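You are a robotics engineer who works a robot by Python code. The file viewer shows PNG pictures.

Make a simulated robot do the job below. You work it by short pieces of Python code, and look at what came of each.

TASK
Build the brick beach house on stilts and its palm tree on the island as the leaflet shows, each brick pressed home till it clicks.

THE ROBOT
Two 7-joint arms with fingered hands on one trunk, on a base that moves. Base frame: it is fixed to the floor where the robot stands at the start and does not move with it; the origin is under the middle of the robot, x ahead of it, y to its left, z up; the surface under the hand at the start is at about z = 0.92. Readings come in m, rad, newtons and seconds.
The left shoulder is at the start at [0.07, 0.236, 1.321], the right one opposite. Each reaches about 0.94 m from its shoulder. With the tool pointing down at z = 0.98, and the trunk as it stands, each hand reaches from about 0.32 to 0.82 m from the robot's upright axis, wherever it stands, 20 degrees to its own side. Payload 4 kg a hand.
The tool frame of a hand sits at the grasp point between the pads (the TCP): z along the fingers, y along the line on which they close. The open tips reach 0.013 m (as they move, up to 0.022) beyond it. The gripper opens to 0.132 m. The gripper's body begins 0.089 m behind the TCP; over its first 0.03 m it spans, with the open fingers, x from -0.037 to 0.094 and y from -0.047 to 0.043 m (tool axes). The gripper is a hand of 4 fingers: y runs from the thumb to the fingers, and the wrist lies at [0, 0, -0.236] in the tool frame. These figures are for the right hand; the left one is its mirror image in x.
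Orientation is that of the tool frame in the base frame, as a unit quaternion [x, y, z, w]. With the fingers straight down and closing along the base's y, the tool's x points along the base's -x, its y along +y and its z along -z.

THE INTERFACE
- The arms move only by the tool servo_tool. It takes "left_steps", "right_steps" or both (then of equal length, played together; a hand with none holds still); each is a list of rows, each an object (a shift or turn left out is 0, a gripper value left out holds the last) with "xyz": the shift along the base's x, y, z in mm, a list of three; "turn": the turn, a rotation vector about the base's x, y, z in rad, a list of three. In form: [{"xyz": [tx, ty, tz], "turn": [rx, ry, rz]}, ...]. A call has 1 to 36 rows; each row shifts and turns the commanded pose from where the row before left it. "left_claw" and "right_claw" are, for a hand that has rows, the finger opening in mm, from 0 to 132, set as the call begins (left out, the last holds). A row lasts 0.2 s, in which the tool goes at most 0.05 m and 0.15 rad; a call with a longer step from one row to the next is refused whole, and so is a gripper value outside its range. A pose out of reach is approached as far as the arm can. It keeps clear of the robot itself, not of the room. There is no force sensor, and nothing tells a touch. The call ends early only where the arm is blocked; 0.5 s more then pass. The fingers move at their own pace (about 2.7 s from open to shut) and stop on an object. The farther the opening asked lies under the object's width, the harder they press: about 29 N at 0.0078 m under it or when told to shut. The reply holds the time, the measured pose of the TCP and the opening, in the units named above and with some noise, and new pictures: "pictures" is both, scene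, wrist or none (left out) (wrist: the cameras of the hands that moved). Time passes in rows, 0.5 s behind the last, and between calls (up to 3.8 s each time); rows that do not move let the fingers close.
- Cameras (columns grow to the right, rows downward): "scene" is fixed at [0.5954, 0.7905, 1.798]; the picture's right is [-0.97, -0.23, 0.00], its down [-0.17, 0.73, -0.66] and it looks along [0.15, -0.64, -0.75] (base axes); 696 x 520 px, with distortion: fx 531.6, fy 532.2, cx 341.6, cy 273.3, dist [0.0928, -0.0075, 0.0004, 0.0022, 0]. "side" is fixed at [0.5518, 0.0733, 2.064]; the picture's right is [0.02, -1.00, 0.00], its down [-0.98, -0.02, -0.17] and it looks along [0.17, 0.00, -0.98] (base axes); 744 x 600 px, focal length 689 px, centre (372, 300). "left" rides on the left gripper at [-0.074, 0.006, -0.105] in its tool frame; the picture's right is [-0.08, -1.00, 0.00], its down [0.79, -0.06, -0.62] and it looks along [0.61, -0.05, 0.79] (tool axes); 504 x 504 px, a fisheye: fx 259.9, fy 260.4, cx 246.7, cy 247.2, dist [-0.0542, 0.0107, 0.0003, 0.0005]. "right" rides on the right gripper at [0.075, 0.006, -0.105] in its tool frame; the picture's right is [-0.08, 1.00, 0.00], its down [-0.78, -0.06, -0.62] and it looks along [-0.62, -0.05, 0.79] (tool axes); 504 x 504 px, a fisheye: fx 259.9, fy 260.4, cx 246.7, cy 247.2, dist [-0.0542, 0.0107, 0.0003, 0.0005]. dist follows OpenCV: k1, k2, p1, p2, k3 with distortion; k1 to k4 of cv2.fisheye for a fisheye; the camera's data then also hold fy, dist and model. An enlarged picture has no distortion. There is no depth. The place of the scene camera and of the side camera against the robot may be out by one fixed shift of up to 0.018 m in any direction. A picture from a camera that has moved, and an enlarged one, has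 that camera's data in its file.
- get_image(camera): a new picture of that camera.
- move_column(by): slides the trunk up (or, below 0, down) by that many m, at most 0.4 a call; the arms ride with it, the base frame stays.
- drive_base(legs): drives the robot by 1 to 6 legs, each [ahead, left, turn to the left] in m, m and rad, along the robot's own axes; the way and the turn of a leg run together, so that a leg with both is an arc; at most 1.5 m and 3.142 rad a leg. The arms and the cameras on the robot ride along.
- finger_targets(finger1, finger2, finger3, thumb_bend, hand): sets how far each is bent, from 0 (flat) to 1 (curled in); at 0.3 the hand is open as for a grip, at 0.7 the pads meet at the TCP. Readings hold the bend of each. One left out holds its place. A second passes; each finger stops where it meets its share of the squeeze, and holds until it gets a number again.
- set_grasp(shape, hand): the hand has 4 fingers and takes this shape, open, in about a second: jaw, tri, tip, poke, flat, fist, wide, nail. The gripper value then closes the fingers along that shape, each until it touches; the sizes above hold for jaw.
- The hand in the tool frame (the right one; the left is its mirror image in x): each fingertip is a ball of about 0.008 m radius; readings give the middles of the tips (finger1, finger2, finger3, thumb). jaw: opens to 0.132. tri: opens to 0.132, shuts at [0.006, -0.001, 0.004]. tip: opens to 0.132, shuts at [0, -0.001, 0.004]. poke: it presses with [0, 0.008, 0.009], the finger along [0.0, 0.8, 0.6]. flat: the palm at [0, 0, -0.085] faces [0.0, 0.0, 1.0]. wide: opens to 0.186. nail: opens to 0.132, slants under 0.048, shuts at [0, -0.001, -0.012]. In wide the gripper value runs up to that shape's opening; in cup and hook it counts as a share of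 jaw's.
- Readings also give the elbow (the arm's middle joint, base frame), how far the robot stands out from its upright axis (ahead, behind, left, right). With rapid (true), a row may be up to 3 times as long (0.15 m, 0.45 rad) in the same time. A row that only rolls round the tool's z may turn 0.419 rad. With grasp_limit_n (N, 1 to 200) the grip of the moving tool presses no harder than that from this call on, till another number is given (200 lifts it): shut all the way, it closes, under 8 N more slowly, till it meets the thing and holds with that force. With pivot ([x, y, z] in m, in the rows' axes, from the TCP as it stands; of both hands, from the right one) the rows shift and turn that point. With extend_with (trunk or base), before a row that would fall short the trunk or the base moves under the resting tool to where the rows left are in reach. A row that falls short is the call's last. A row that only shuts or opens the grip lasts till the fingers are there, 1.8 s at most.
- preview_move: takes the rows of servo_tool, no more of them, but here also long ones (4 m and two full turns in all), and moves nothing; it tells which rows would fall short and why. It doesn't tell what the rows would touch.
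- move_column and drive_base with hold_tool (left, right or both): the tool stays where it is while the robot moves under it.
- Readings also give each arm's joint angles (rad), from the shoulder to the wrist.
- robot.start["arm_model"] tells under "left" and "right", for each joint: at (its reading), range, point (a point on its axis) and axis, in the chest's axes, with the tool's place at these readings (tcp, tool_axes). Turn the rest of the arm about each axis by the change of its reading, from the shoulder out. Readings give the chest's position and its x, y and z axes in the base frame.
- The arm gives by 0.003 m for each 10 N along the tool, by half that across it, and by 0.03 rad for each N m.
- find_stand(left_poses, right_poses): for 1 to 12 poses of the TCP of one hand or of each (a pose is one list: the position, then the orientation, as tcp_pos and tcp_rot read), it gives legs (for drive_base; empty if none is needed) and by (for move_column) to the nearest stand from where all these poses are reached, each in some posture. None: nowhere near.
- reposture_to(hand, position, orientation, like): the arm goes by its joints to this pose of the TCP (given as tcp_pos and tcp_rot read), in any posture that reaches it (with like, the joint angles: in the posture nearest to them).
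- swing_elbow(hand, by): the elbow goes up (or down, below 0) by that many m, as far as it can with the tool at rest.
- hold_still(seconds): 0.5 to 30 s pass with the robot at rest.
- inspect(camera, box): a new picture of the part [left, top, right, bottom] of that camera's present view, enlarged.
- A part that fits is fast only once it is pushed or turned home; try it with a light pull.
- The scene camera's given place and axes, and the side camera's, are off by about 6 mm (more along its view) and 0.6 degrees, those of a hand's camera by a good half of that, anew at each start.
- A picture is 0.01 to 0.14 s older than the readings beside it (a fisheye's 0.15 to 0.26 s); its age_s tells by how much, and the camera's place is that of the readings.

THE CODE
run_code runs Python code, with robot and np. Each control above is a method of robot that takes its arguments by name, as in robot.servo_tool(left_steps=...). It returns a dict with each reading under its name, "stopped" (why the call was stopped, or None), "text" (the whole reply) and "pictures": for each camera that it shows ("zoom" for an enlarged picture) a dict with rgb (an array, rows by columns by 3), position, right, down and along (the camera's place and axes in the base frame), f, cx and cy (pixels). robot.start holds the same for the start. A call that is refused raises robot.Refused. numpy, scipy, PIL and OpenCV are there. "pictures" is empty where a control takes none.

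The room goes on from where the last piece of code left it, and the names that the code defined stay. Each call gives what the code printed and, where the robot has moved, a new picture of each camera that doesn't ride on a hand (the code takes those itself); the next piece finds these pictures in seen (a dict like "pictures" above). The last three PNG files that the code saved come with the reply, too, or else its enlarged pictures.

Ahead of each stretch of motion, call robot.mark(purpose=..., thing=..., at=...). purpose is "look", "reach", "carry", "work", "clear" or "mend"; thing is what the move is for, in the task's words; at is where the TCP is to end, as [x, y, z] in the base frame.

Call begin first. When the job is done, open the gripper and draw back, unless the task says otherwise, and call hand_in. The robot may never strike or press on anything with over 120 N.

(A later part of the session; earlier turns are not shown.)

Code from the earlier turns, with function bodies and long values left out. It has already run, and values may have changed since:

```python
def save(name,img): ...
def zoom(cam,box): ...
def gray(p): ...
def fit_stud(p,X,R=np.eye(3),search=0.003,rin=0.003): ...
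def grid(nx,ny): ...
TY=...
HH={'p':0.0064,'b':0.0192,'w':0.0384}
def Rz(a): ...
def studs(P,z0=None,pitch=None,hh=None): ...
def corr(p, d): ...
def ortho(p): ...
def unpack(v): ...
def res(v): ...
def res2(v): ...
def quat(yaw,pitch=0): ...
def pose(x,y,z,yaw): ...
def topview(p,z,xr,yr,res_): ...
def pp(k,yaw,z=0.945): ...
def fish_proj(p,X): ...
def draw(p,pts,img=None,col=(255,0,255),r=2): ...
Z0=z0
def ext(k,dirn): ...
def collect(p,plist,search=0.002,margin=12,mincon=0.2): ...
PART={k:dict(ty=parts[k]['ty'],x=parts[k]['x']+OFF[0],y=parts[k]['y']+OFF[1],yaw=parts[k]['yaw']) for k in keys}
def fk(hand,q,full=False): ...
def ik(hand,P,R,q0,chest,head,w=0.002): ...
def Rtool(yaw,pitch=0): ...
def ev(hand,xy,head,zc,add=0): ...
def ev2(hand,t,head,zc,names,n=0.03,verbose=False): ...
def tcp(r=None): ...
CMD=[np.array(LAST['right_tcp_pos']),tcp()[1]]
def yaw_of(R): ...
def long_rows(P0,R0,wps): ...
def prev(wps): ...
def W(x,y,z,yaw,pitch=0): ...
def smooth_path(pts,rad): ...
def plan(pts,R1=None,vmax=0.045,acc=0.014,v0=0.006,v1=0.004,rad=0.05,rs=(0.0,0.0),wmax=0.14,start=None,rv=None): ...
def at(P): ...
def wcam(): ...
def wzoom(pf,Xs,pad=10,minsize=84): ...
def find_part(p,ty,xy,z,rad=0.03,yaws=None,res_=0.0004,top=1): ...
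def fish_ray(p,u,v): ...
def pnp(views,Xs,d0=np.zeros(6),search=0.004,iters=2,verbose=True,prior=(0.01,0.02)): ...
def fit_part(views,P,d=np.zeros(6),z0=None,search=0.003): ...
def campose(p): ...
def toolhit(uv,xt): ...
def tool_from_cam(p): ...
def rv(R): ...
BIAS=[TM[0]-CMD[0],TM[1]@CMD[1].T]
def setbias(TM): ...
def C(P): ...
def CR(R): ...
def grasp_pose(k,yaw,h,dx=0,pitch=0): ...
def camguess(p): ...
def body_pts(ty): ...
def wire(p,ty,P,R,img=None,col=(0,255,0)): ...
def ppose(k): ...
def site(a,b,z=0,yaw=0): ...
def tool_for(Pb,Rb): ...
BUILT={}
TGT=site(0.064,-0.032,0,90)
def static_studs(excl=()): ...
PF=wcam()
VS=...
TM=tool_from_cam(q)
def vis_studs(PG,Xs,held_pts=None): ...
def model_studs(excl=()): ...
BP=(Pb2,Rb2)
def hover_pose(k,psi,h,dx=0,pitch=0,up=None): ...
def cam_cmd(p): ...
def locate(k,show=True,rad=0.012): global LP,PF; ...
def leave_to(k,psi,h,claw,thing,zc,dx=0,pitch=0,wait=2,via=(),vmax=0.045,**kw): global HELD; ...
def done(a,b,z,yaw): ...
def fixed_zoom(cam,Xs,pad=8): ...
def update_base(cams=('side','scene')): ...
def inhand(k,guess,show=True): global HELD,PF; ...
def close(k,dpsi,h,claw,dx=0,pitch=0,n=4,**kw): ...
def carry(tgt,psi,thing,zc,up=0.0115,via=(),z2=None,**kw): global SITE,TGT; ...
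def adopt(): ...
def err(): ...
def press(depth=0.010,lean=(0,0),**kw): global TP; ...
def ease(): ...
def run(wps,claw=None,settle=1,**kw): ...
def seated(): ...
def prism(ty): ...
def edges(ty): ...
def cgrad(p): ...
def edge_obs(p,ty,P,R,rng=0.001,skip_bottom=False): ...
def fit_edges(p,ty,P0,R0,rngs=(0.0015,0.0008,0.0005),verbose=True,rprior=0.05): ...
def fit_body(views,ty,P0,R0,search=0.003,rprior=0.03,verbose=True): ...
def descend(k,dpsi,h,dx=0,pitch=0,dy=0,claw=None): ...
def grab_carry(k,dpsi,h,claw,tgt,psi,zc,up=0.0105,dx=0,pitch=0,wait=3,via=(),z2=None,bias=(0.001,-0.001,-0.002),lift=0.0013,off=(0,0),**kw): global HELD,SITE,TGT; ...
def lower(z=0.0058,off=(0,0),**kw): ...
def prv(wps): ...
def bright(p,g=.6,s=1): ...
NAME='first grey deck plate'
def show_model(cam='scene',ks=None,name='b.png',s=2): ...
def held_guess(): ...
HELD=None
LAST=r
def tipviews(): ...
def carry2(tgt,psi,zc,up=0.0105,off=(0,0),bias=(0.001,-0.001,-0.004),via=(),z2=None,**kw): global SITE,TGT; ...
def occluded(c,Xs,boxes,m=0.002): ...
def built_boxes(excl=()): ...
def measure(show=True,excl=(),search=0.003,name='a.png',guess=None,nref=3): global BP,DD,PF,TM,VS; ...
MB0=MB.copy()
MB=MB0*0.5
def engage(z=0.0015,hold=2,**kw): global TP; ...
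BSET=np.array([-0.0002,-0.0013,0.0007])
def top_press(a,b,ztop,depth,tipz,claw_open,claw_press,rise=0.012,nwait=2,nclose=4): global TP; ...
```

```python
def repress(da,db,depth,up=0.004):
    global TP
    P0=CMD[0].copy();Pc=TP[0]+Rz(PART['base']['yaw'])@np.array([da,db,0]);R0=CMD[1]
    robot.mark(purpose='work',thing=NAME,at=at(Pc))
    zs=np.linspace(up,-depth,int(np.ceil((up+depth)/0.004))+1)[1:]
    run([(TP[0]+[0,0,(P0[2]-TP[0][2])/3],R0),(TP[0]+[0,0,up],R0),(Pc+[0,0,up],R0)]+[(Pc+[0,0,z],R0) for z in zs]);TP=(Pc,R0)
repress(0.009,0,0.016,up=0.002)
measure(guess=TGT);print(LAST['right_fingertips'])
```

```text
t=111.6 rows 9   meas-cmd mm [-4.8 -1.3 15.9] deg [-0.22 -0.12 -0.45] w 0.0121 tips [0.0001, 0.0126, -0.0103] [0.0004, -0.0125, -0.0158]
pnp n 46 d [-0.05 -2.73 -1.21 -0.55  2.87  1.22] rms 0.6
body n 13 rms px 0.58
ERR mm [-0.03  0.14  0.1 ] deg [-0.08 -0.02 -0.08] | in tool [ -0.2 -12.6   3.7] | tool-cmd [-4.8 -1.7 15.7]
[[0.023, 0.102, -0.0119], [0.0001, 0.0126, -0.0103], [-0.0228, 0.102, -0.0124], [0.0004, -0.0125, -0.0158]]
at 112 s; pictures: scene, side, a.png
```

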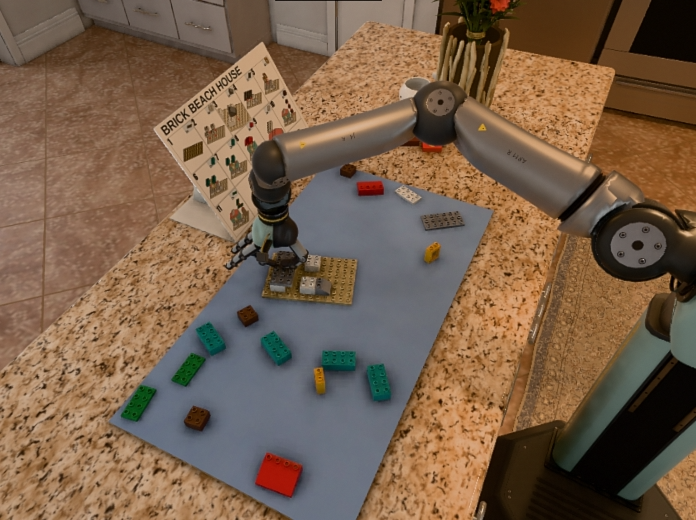

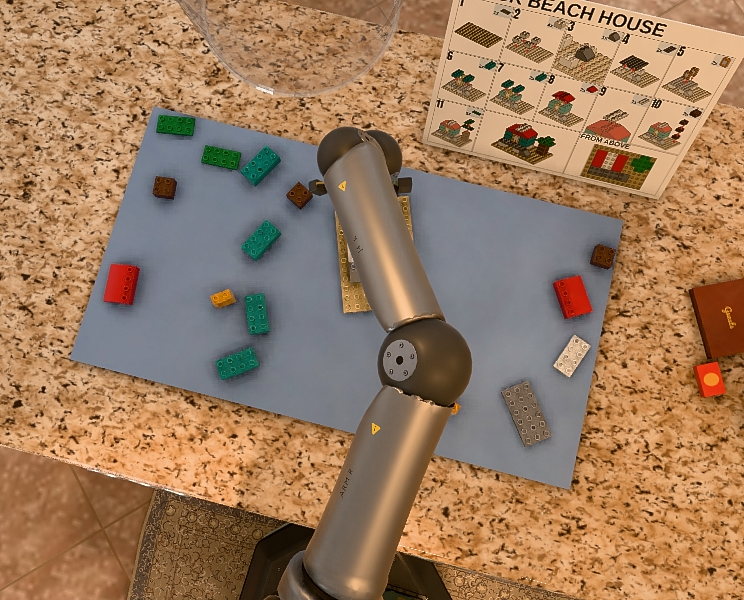

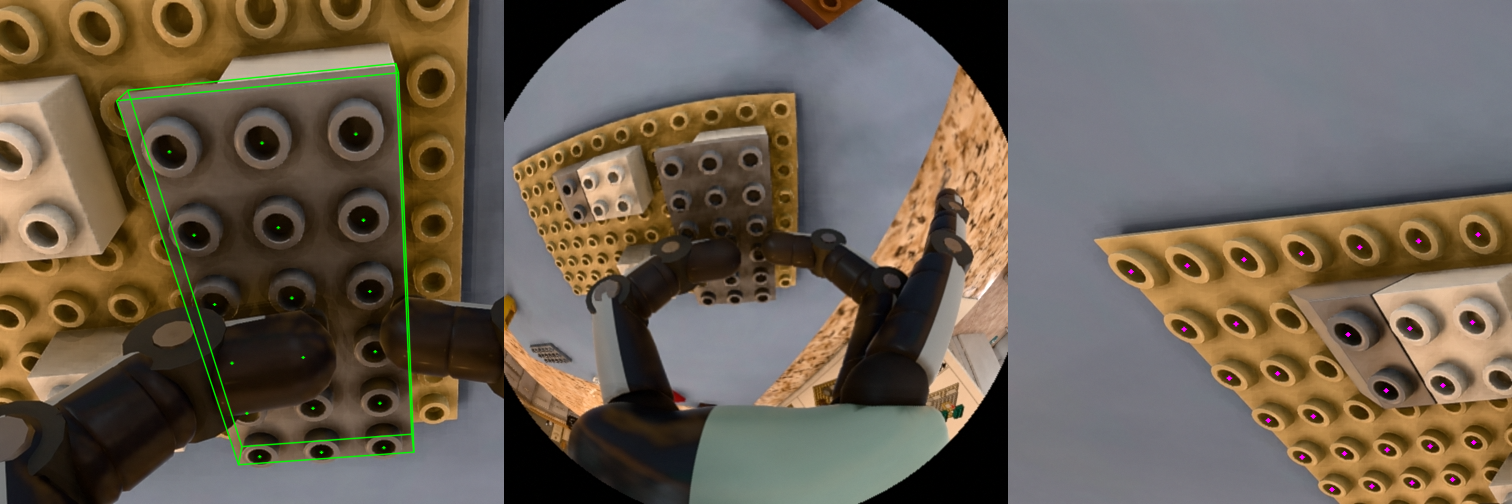

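```python
def leave_to(k,psi,h,claw,thing,zc,dx=0,pitch=0,wait=2,via=(),vmax=0.045,first=(),settle=2,**kw):
    global HELD
    Hv,HR=hover_pose(k,psi,h,dx,pitch);G,_=grasp_pose(k,psi,h,dx,pitch)
    robot.mark(purpose='reach',thing=thing,at=at(C(G)))
    pre=list(first);st=pre[-1] if pre else (CMD[0].copy(),CMD[1])
    zc=max(Z0+zc,st[0][2]+0.03)
    z2=max(C(Hv)[2]+0.025,kw.pop('z2',zc));kw.setdefault('v1',0.003)
    w=pre+[st]*wait+plan([np.r_[st[0][:2],zc]]+list(via)+[np.r_[C(Hv)[:2],z2],C(Hv)],CR(HR),rs=(kw.pop('r0',0.03),0.03),rad=kw.pop('rad',0.04),vmax=vmax,start=st,**kw)
    r=run(w,claw=claw,settle=settle);HELD=None
    return r
done(*SITE)
BIAS[0]=BSET.copy();BIAS[1]=np.eye(3)
NAME='second grey deck plate'
robot.mark(purpose='clear',thing='first grey deck plate',at=at(TP[0]+[0,0,0.004]))
run([(TP[0]+[0,0,z],TP[1]) for z in [-0.008,0.004]],settle=0)
leave_to('D2',PART['D2']['yaw'],0.0085,54,NAME,0.07,wait=0,z2=Z0+0.065,v0=0.012)
locate('D2');update_base(('side',));print(LAST['right_elbow'],LAST['right_joint angles'])
q,i1,i2=show_model(s=1.4);save('b.png',np.hstack([i1,i2]))
```

```text
t=112.5 rows 2   meas-cmd mm [-0.2 -0.6  2. ] deg [-0.15 -0.04 -0.2 ] w 0.0051 tips [0.0007, 0.0109, -0.0121] [0.0003, -0.0139, -0.0092]
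t=117.4 rows 20   meas-cmd mm [-1.1 -2.2  1.6] deg [ 0.25 -0.07 -0.03] w 0.053 tips [-0.0003, 0.0339, -0.0066] [0.0005, -0.0365, -0.0086]
body n 18 rms px 0.11
D2 score 0.3 seen-map mm [ 2.1 -0.2 -0.7] yaw -0.12
base n 89 moved mm [ 0.58 -0.13] deg -0.12 rms 0.11
[0.551, 0.0462, 1.4509] [-0.007, 2.283, -2.457, 2.035, 0.695, 0.384, 0.527]
pnp n 86 d [ 0.08 -0.06 -0.1  -0.01  0.07 -0.15] rms 0.29
at 117 s; pictures: scene, side, a.png, b.png
```

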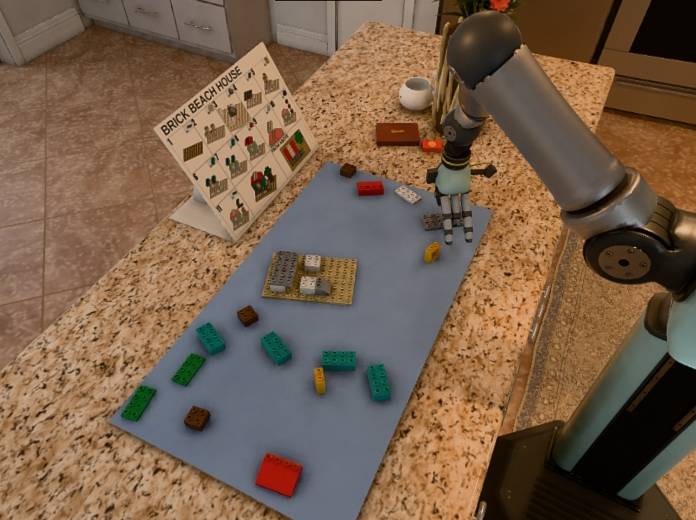

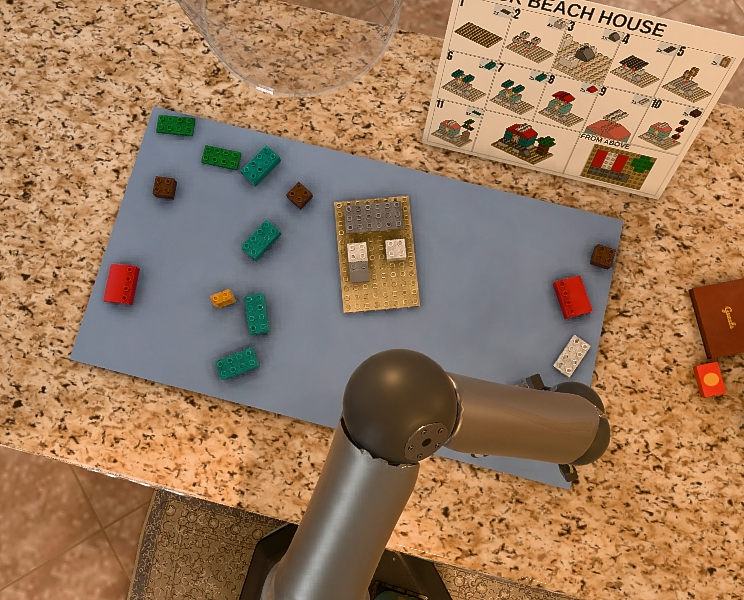

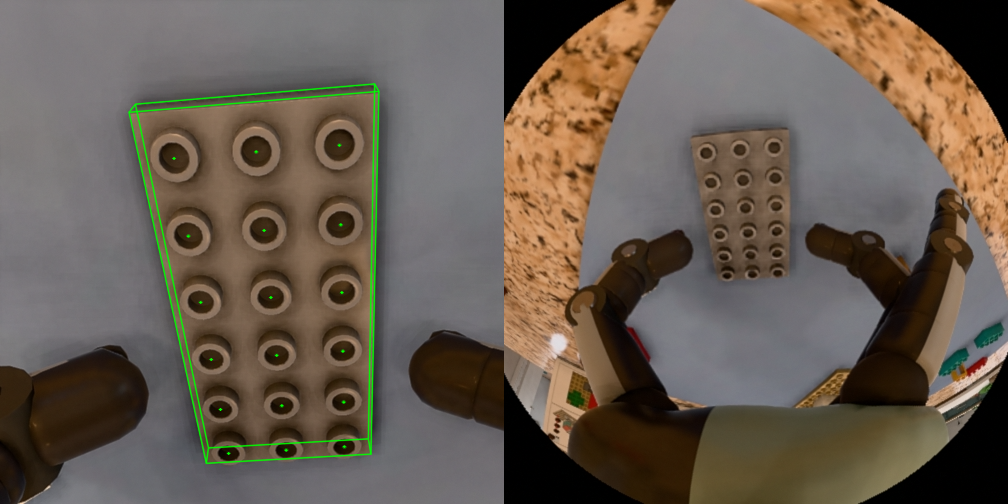

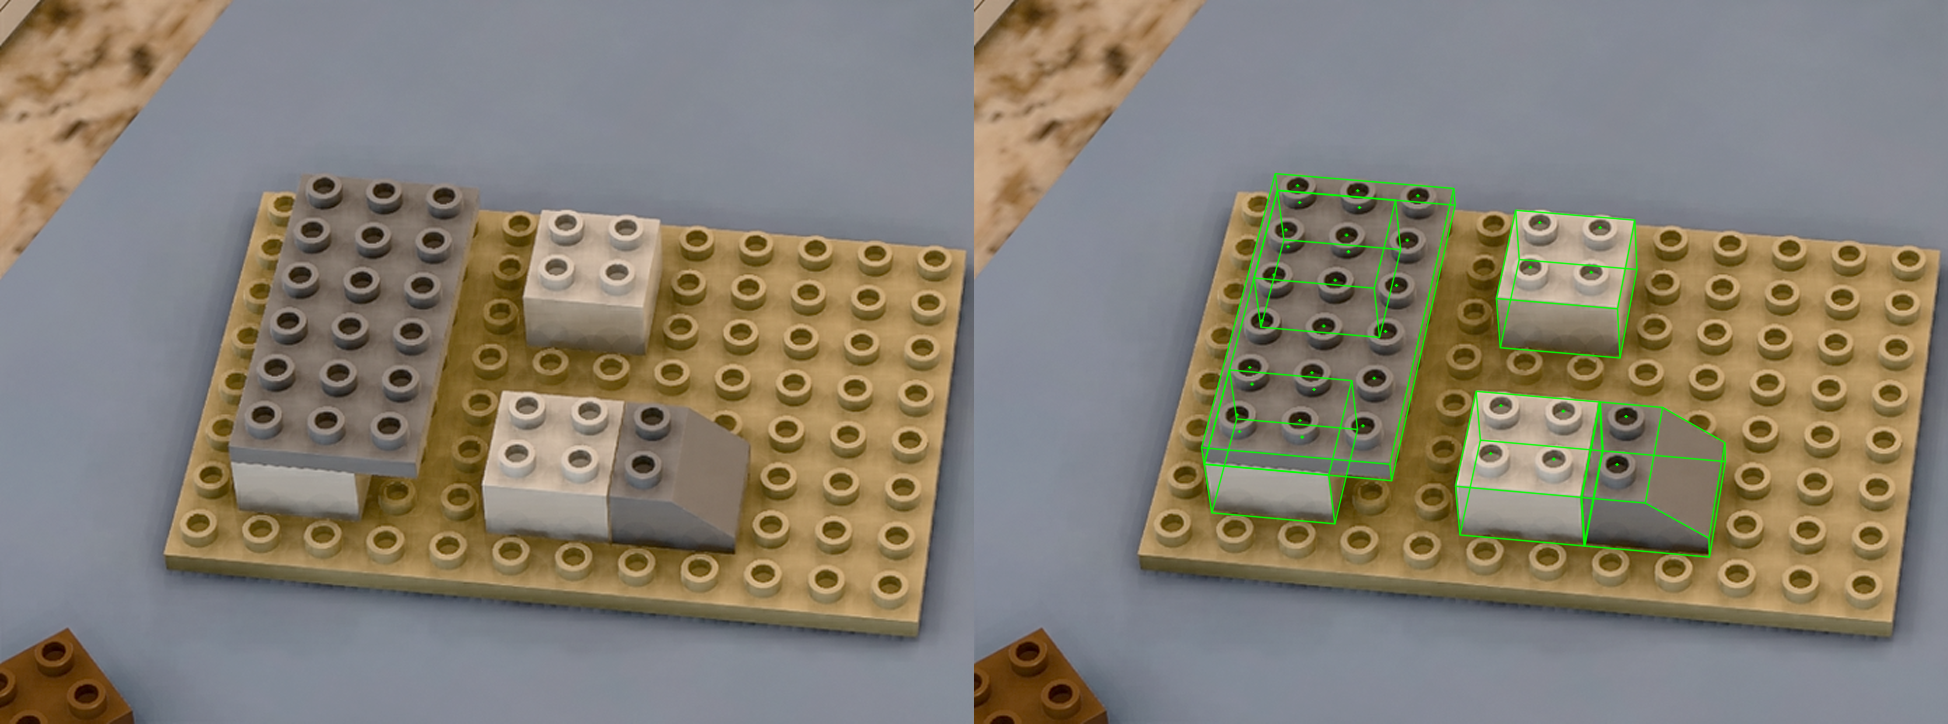

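```python
def nail_grab(k,dpsi,dx=0,h=0.0088,n=5):
    ok=descend(k,dpsi,h,dx)
    G,GR=grasp_pose(k,PART[k]['yaw']+dpsi,h,dx);d=(C(G)-CMD[0]);print('corr',(d*1000).round(1))
    if not ok or np.hypot(d[0],d[1])>0.0025: return False
    zc=np.clip(d[2]+0.0018,-0.0005,0.002)
    run([(CMD[0]+[0,0,zc if abs(zc)>0.0002 else 0.0002],CMD[1])]*n,claw=0,grasp_limit_n=5,settle=0)
    inhand(k,ppose(k));print(LAST['right_fingertips'])
    return True
nail_grab('D2',0)
```

```text
t=118.5 rows 4   meas-cmd mm [-1.  -0.9  2.9] deg [ 0.26 -0.3   0.09] w 0.0528 tips [-0.0003, 0.0339, -0.0066] [0.0005, -0.0365, -0.0086]
body n 18 rms px 0.13
D2 score 0.3 seen-map mm [-1.  -1.2 -0.8] yaw 0.28
corr [-1.  -1.2 -0.8]
t=120.6 rows 5   meas-cmd mm [0.6 3.4 2. ] deg [ 0.8  -0.08  0.09] w 0.039 tips [0.0005, 0.0279, -0.0103] [0.0004, -0.0293, -0.0121]
body n 18 rms px 0.18
in tool [ 0.9 -0.9  2.1] moved [0.2 0.8 0.5] [ 0.4  0.  -0.3]
[[0.0234, 0.091, -0.0023], [0.0005, 0.0279, -0.0103], [-0.0233, 0.0908, -0.0036], [0.0004, -0.0293, -0.0121]]
at 121 s; pictures: scene, side, a.png, g.png
```

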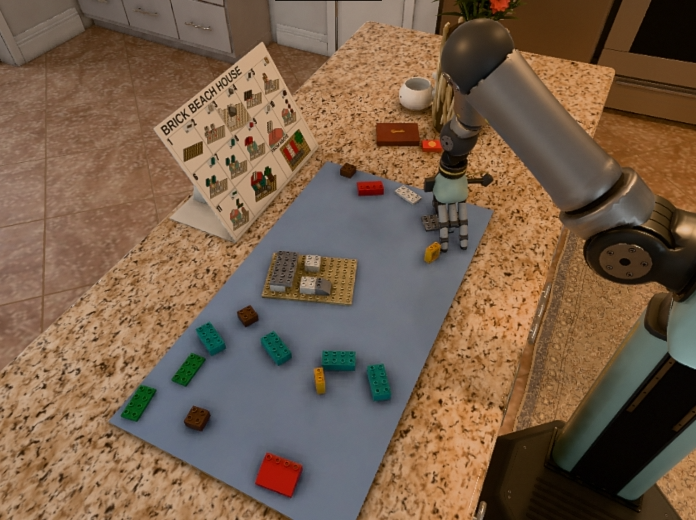

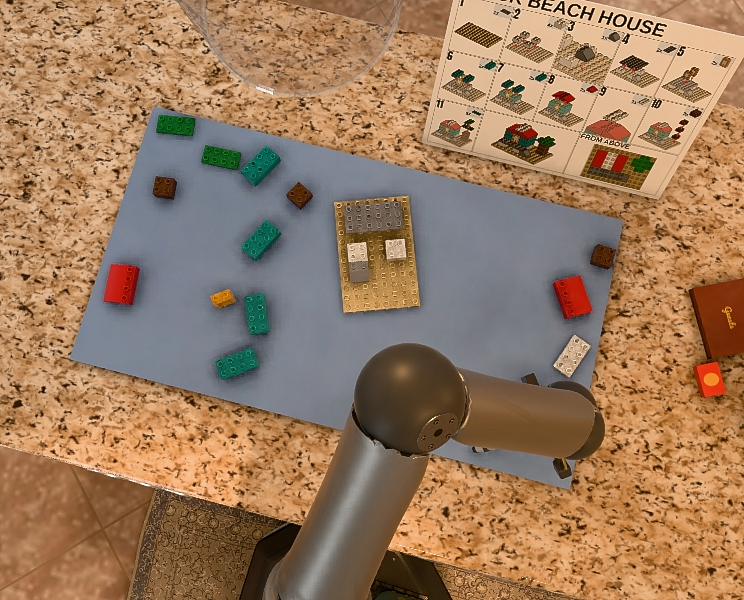

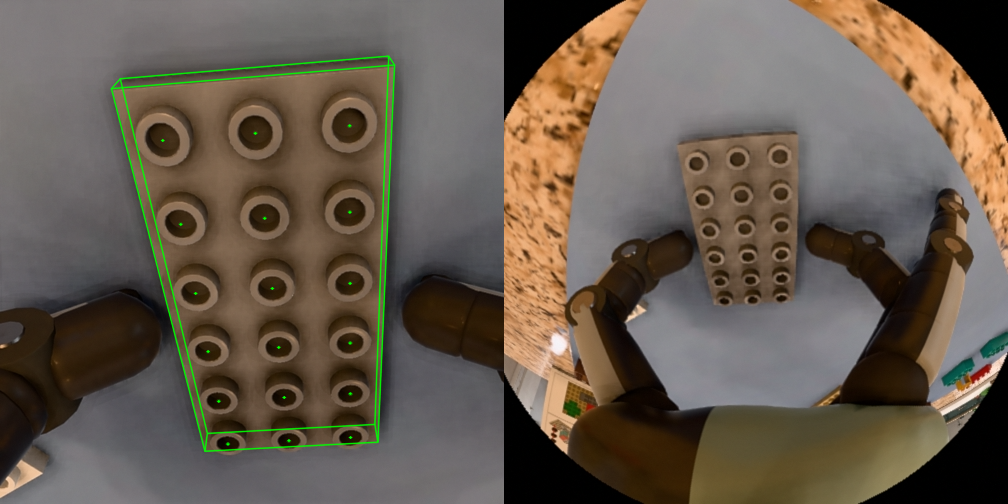

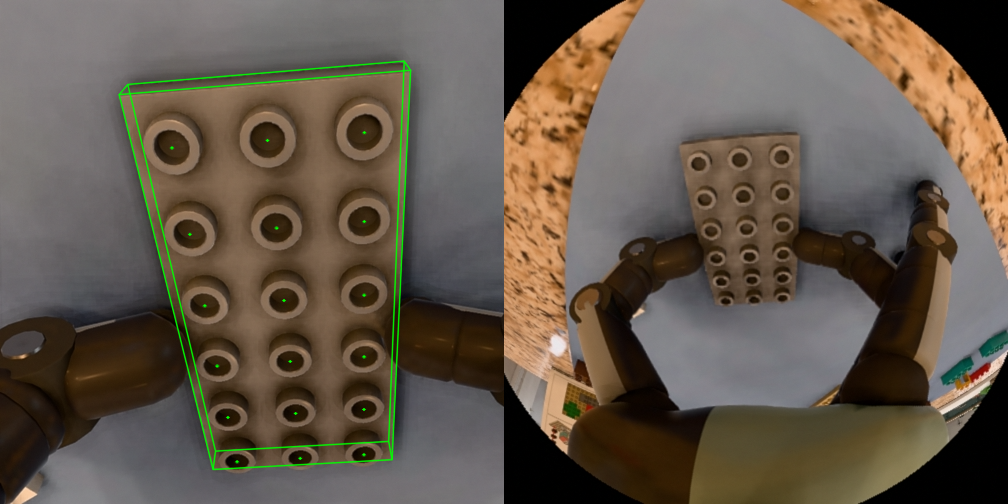

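```python
robot.mark(purpose='carry',thing=NAME,at=at(C(site(0.008,0,0.0192+0.002)[0])))
P0=CMD[0].copy()
run([(P0+[0,0,z],CMD[1]) for z in [0.003,0.009,0.016]],settle=1)
inhand('D2',held_guess());print(LAST['right_fingertips'])
def plan_rs(r0): return (r0,0.03)
if HELD['P'][2]<0.0036:
    _plan=plan
    def carry2(tgt,psi,zc,up=0.0105,off=(0,0),bias=None,via=(),z2=None,r0=0.01,**kw):
        global TGT,SITE
        a,b,z=tgt
        best=min([0,90,180,270],key=lambda y:abs((np.degrees(yaw_of(site(a,b,z,y)[1]@HELD['R'].T))-psi+180)%360-180))
        SITE=(a,b,z,best);TGT=site(*SITE)
        BIAS[0]=BSET.copy() if bias is None else np.array(bias);BIAS[1]=np.eye(3)
        T,TR=tool_for(site(a+off[0],b+off[1],z+up)[0],TGT[1]);print('site',SITE,'tool yaw',round(np.degrees(yaw_of(TR)),1))
        zt=Z0+zc+HELD['P'][2]-BIAS[0][2];z2=max(C(T)[2]+0.02,zt if z2 is None else Z0+z2+HELD['P'][2]-BIAS[0][2])
        kw.setdefault('v1',0.002)
        robot.mark(purpose='carry',thing=NAME,at=at(C(tool_for(*TGT)[0])))
        return run(plan([np.r_[CMD[0][:2],zt]]+list(via)+[np.r_[C(T)[:2],z2],C(T)],CR(TR),rs=(r0,0.04),rad=kw.pop('rad',0.03),**kw),settle=2)
    carry2((0.008,0,0.0192),96,0.085,up=0.0125,off=(-0.001,0),z2=0.062,r0=0.06,vmax=0.035,acc=0.01,rad=0.02)
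    measure(search=0.004);print(LAST['right_fingertips'])
```

```text
t=121.8 rows 4   meas-cmd mm [ 0.  -0.4  0.9] deg [ 0.22 -0.08  0.09] w 0.039 tips [0.0005, 0.0279, -0.0103] [0.0004, -0.0293, -0.0121]
body n 18 rms px 0.19
in tool [ 0.9 -0.9  2.2] moved [ 0.   0.  -0.1] [-0.4 -0.  -0.1]
[[0.0229, 0.086, 0.0002], [0.0005, 0.0279, -0.0103], [-0.023, 0.0822, 0.0013], [0.0004, -0.0293, -0.0121]]
site (0.008, 0, 0.0192, 90) tool yaw 96.5
t=126.6 rows 20   meas-cmd mm [ 0.8 -0.1 -1. ] deg [0.09 0.23 0.15] w 0.0389 tips [-0.0001, 0.0273, -0.0103] [0.0004, -0.0293, -0.0121]
pnp n 48 d [-0.73 -0.61 -2.39 -1.03 -1.58  0.09] rms 0.33
body n 18 rms px 0.24
ERR mm [-0.15 -1.16 10.91] deg [0.07 0.89 0.23] | in tool [ 1.  -1.3  2.2] | tool-cmd [ 0.3 -2.2 -1. ]
[[0.0229, 0.086, 0.0002], [-0.0001, 0.0273, -0.0103], [-0.023, 0.0822, 0.0013], [0.0004, -0.0293, -0.0121]]
at 127 s; pictures: scene, side, g.png, a.png
```

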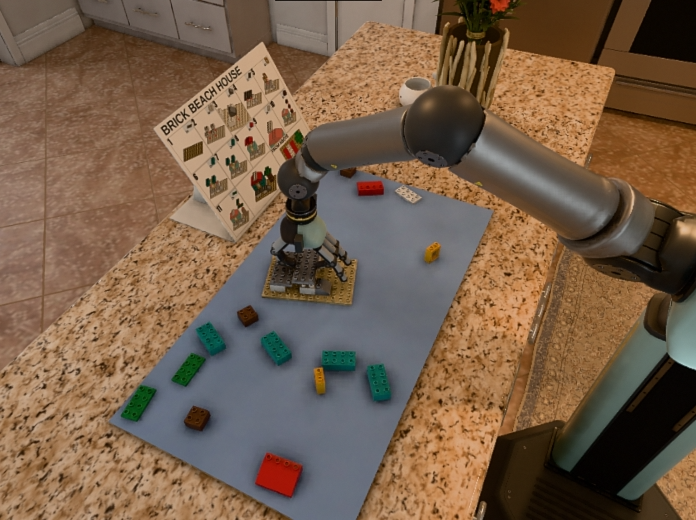

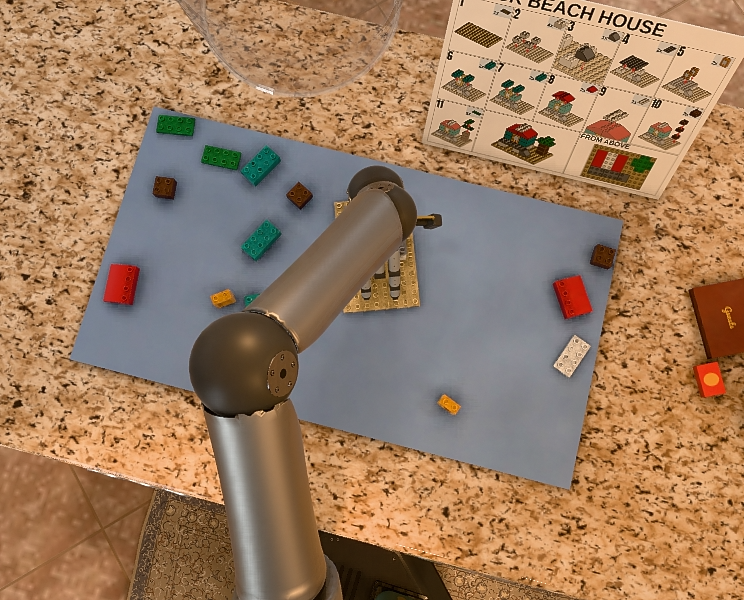

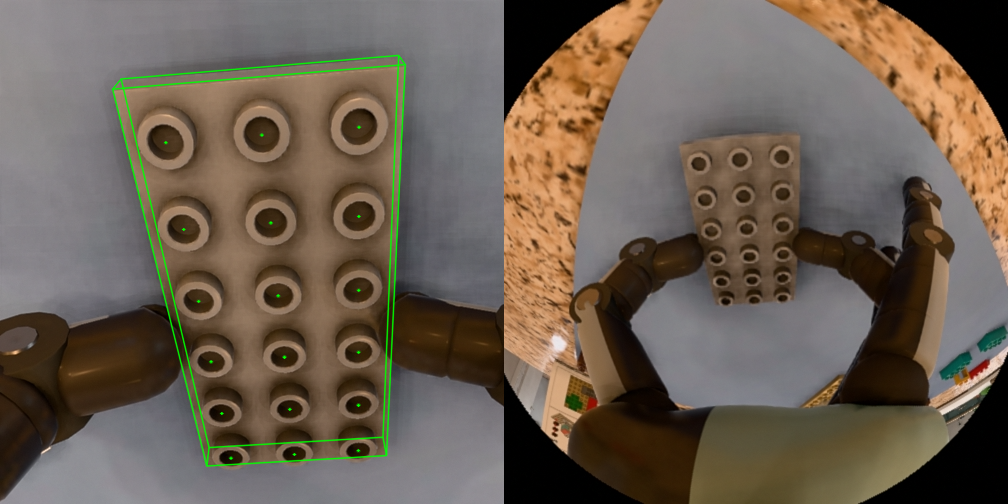

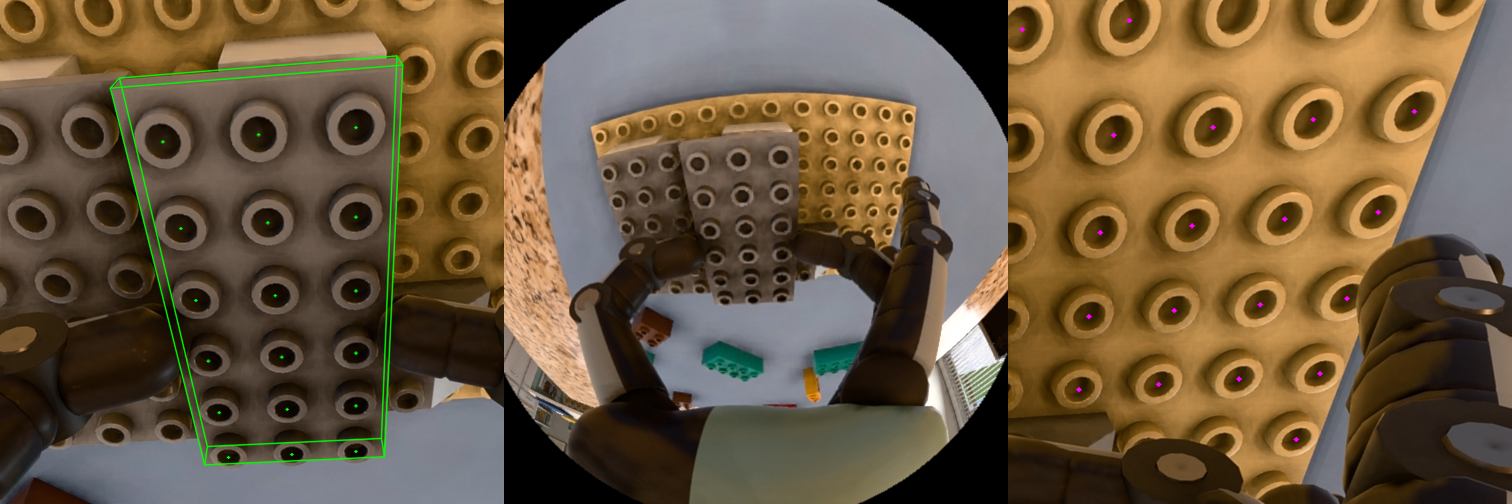

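```python
lower(0.0056,off=(-0.0003,0));print(LAST['right_fingertips'])
```

```text
t=127.5 rows 3   meas-cmd mm [ 0.9 -1.2  1.4] deg [0.11 0.32 0.06] w 0.0389 tips [-0.0001, 0.0273, -0.0103] [0.0004, -0.0293, -0.0121]
pnp n 46 d [ 1.    0.81 -1.17 -0.87 -0.87  0.79] rms 0.31
body n 18 rms px 0.29
ERR mm [-0.88  0.23  7.33] deg [ 0.16  0.28 -0.09] | in tool [ 1.  -1.3  2.1] | tool-cmd [-0.3 -2.   0.7]
[[0.0229, 0.086, 0.0002], [-0.0001, 0.0273, -0.0103], [-0.023, 0.0822, 0.0013], [0.0004, -0.0293, -0.0121]]
at 128 s; pictures: scene, side, a.png
```

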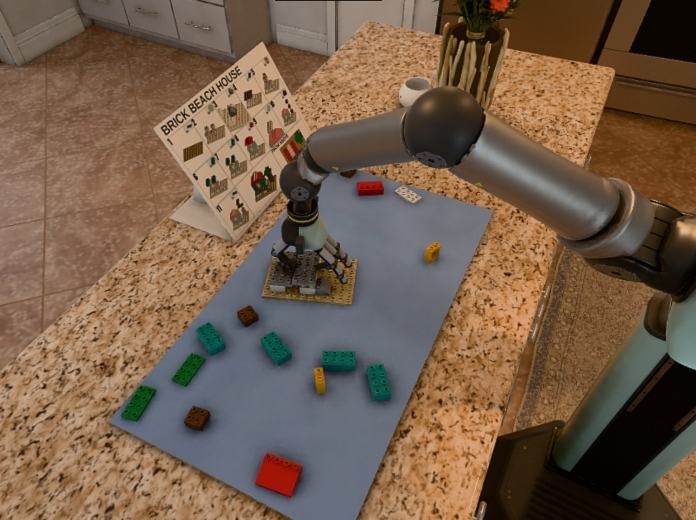

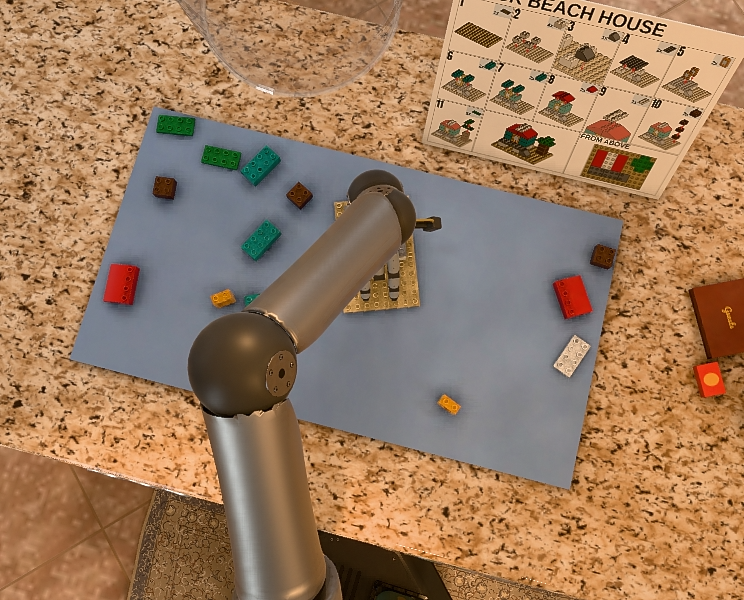

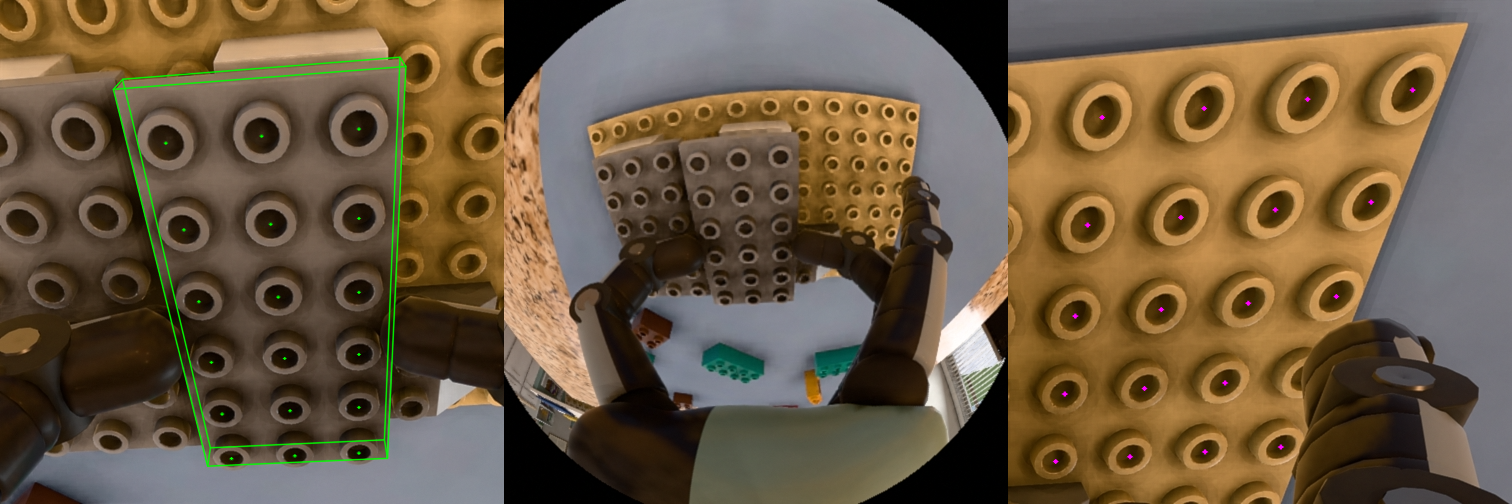

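```python
def engage(z=0.0015,zl=0.0052,hold=2,first_down=False,**kw):
    global TP
    adopt();T,TR=tool_for(TGT[0],TGT[1]);TP=(C(T),CR(TR));z0=CMD[0][2]-TP[0][2]
    pre=[(np.r_[CMD[0][:2],TP[0][2]+zl],TP[1])] if first_down else []
    run(pre+[(TP[0]+[0,0,zl],TP[1])]*hold+[(TP[0]+[0,0,(z+zl)/2],TP[1]),(TP[0]+[0,0,z],TP[1])])
    return measure(**kw)
engage(z=0.002,first_down=True);print(LAST['right_fingertips'])
```

```text
t=128.8 rows 6   meas-cmd mm [ 0.4 -0.7  3.3] deg [-0.04 -0.21  0.13] w 0.0397 tips [0.0001, 0.0279, -0.0113] [-0.0004, -0.0306, -0.0123]
pnp n 52 d [ 0.63 -0.29 -0.62 -2.37  1.62 -0.44] rms 0.35
body n 18 rms px 0.28
ERR mm [-0.38 -0.23  4.79] deg [-0.33 -1.13 -0.04] | in tool [ 1.  -0.9  1.9] | tool-cmd [-0.3 -2.3  3.2]
[[0.0229, 0.086, 0.0002], [0.0001, 0.0279, -0.0113], [-0.023, 0.0822, 0.0013], [-0.0004, -0.0306, -0.0123]]
at 129 s; pictures: scene, side, a.png
```

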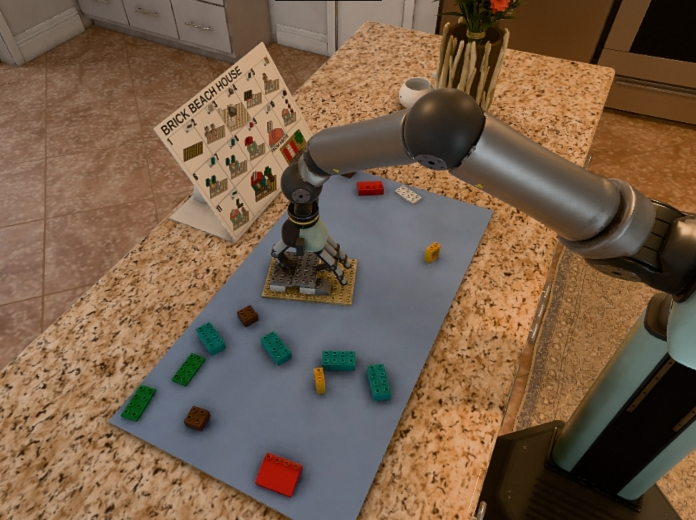

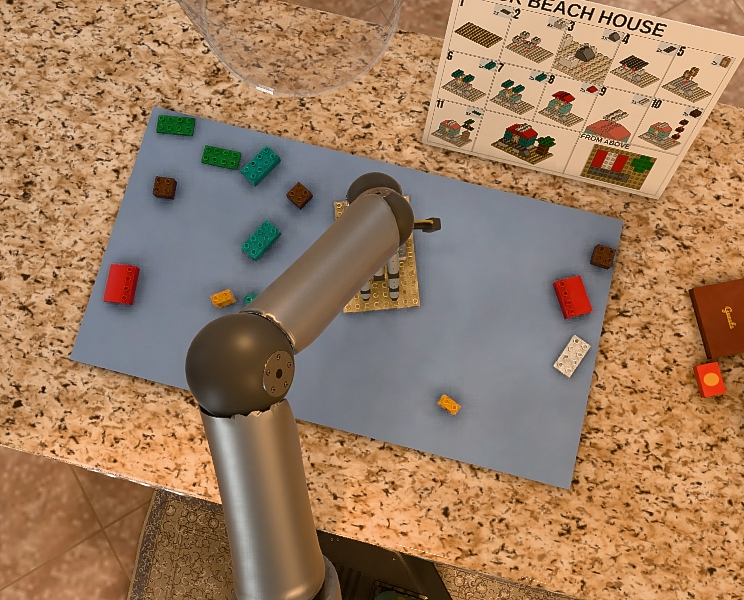

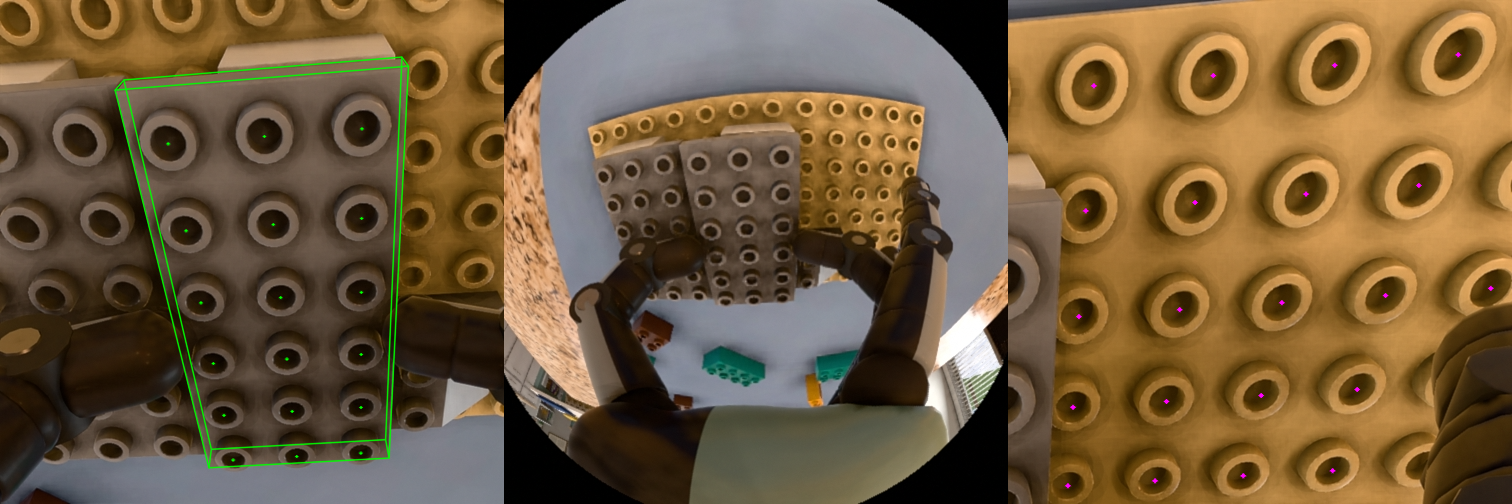

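```python
Rs=Rz(PART['base']['yaw'])
Pn=CMD[0]+Rs@np.array([0.0004,0.0002,0.0024])
run([(Pn,CMD[1])]*2)
measure();print(LAST['right_fingertips'])
```

```text
t=129.5 rows 3   meas-cmd mm [-0.4 -0.8  1.4] deg [-0.13 -0.13 -0.03] w 0.0396 tips [0.0001, 0.0279, -0.0113] [0.0002, -0.03, -0.0125]
pnp n 52 d [ 0.57 -0.81 -1.48 -1.11 -0.9   1.2 ] rms 0.4
body n 18 rms px 0.31
ERR mm [-0.27 -0.17  4.72] deg [-0.53 -1.51 -0.33] | in tool [ 0.9 -0.7  1.8] | tool-cmd [-0.3 -2.4  0.7]
[[0.0229, 0.086, 0.0002], [0.0001, 0.0279, -0.0113], [-0.023, 0.0822, 0.0013], [0.0002, -0.03, -0.0125]]
at 130 s; pictures: scene, side, a.png
```

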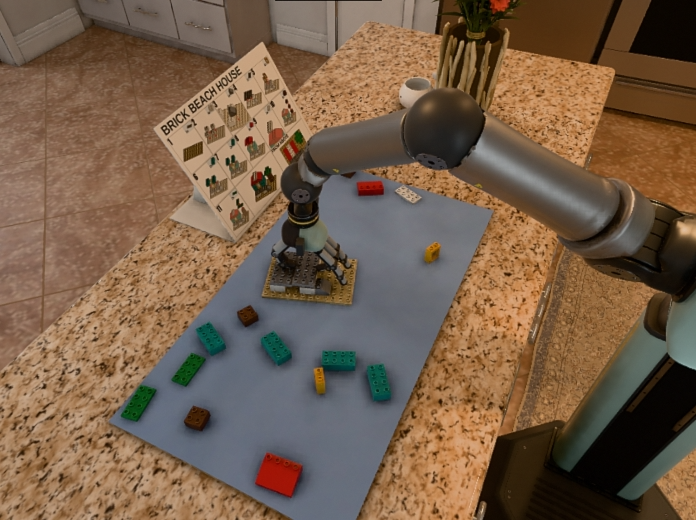

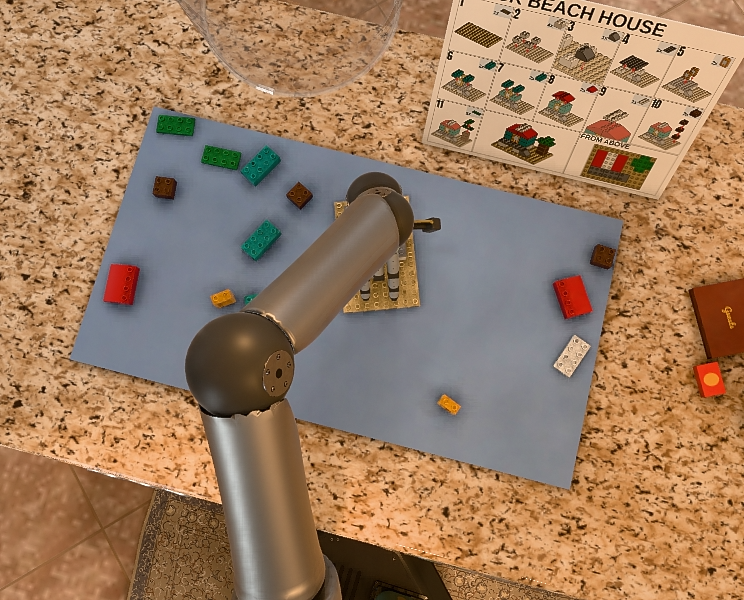

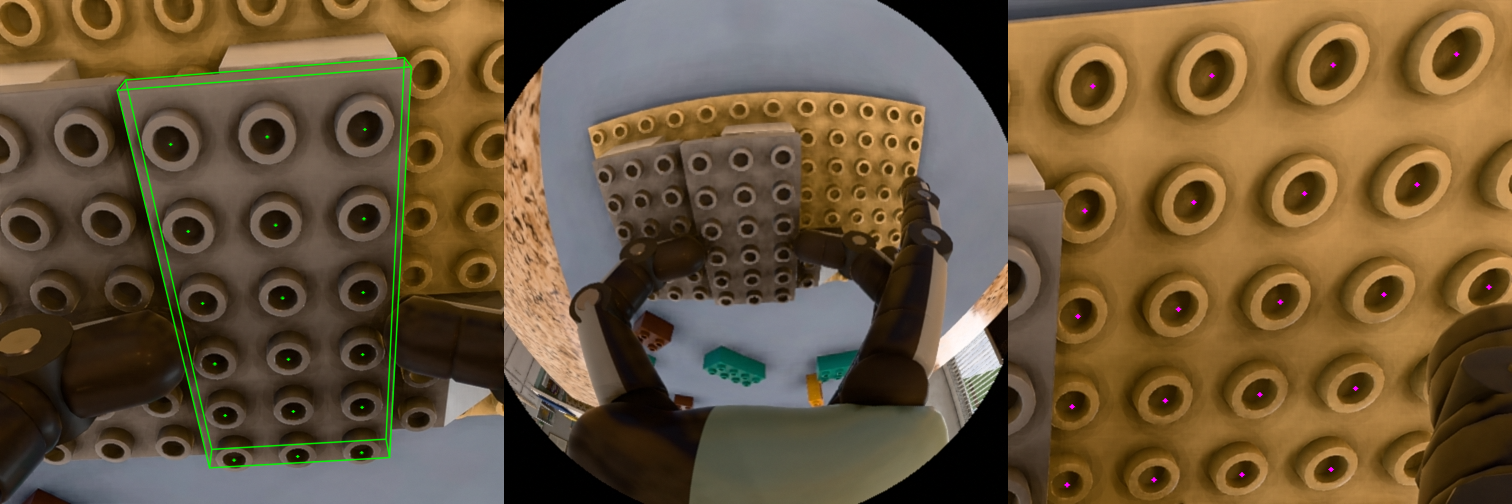

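```python
def release_up(ztop,tipz,claw,rise=0.011):
    BIAS[0]=np.r_[BIAS[0][:2],BSET[2]]
    P0=CMD[0].copy();R0=CMD[1];zt=C(site(0,0,ztop)[0])[2]+tipz+rise
    robot.mark(purpose='clear',thing=NAME,at=at(np.r_[P0[:2],zt]))
    run([(P0+[0,0,0.0003],R0),(P0+[0,0,0.001],R0),(np.r_[P0[:2],(P0[2]+zt)/2],R0),(np.r_[P0[:2],zt],R0)],claw=claw,settle=0,grasp_limit_n=200)
def press_top(a,b,ztop,depth,tipz,claw,nclose=4,R1=None):
    global TP
    P0=CMD[0].copy();R0=CMD[1] if R1 is None else R1
    Pc=C(site(a,b,ztop)[0]+[0,0,tipz]-(BIAS[1]@R0)@np.array([0,-0.001,0]));TP=(Pc,R0)
    robot.mark(purpose='work',thing=NAME,at=at(Pc))
    rise=P0[2]-Pc[2]
    w=[(np.r_[P0[:2]+(Pc[:2]-P0[:2])*(i+1)/nclose,P0[2]],R0) for i in range(nclose)]
    zs=np.linspace(rise,-depth,int(np.ceil((rise+depth)/0.004))+1)[1:]
    run(w+[(Pc+[0,0,z],R0) for z in zs],claw=claw)
adopt()
release_up(0.0256,-0.0015,48)
measure(guess=(TGT[0]+[0,0,0.004],TGT[1]));e,a=err()
if np.hypot(e[0],e[1])<0.45 and abs(a[2])<0.4:
    press_top(0.003,0,0.0256,0.016,-0.0015,8)
    measure(guess=TGT,name='b.png')
```

```text
t=131.8 rows 4   meas-cmd mm [ 0.4 -2.7 -0.3] deg [-0.06  0.11 -0.03] w 0.0494 tips [-0.0002, 0.0321, -0.0109] [0.0001, -0.0342, -0.0116]
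pnp n 53 d [-0.15  0.53 -2.1  -0.48  0.39  0.8 ] rms 0.31
body n 18 rms px 0.21
ERR mm [ 0.05 -0.07  3.79] deg [ 0.08 -0.18  0.01] | in tool [ 0.8 -0.2 10.5] | tool-cmd [ 0.4 -2.3 -1.1]
t=134.7 rows 12   meas-cmd mm [ 5.8  0.6 15.8] deg [-0.17 -0.86  0.46] w 0.0076 tips [0.0004, 0.0104, -0.0129] [-0.0002, -0.0108, -0.0143]
pnp n 48 d [ 0.66  0.32 -1.98 -1.83 -0.11  0.11] rms 0.39
body n 14 rms px 0.31
ERR mm [-0.13 -0.13  0.36] deg [0.07 2.48 0.  ] | in tool [-0.5 -0.6  3.9] | tool-cmd [ 5.  -2.2 15.9]
at 135 s; pictures: scene, side, a.png, b.png
```

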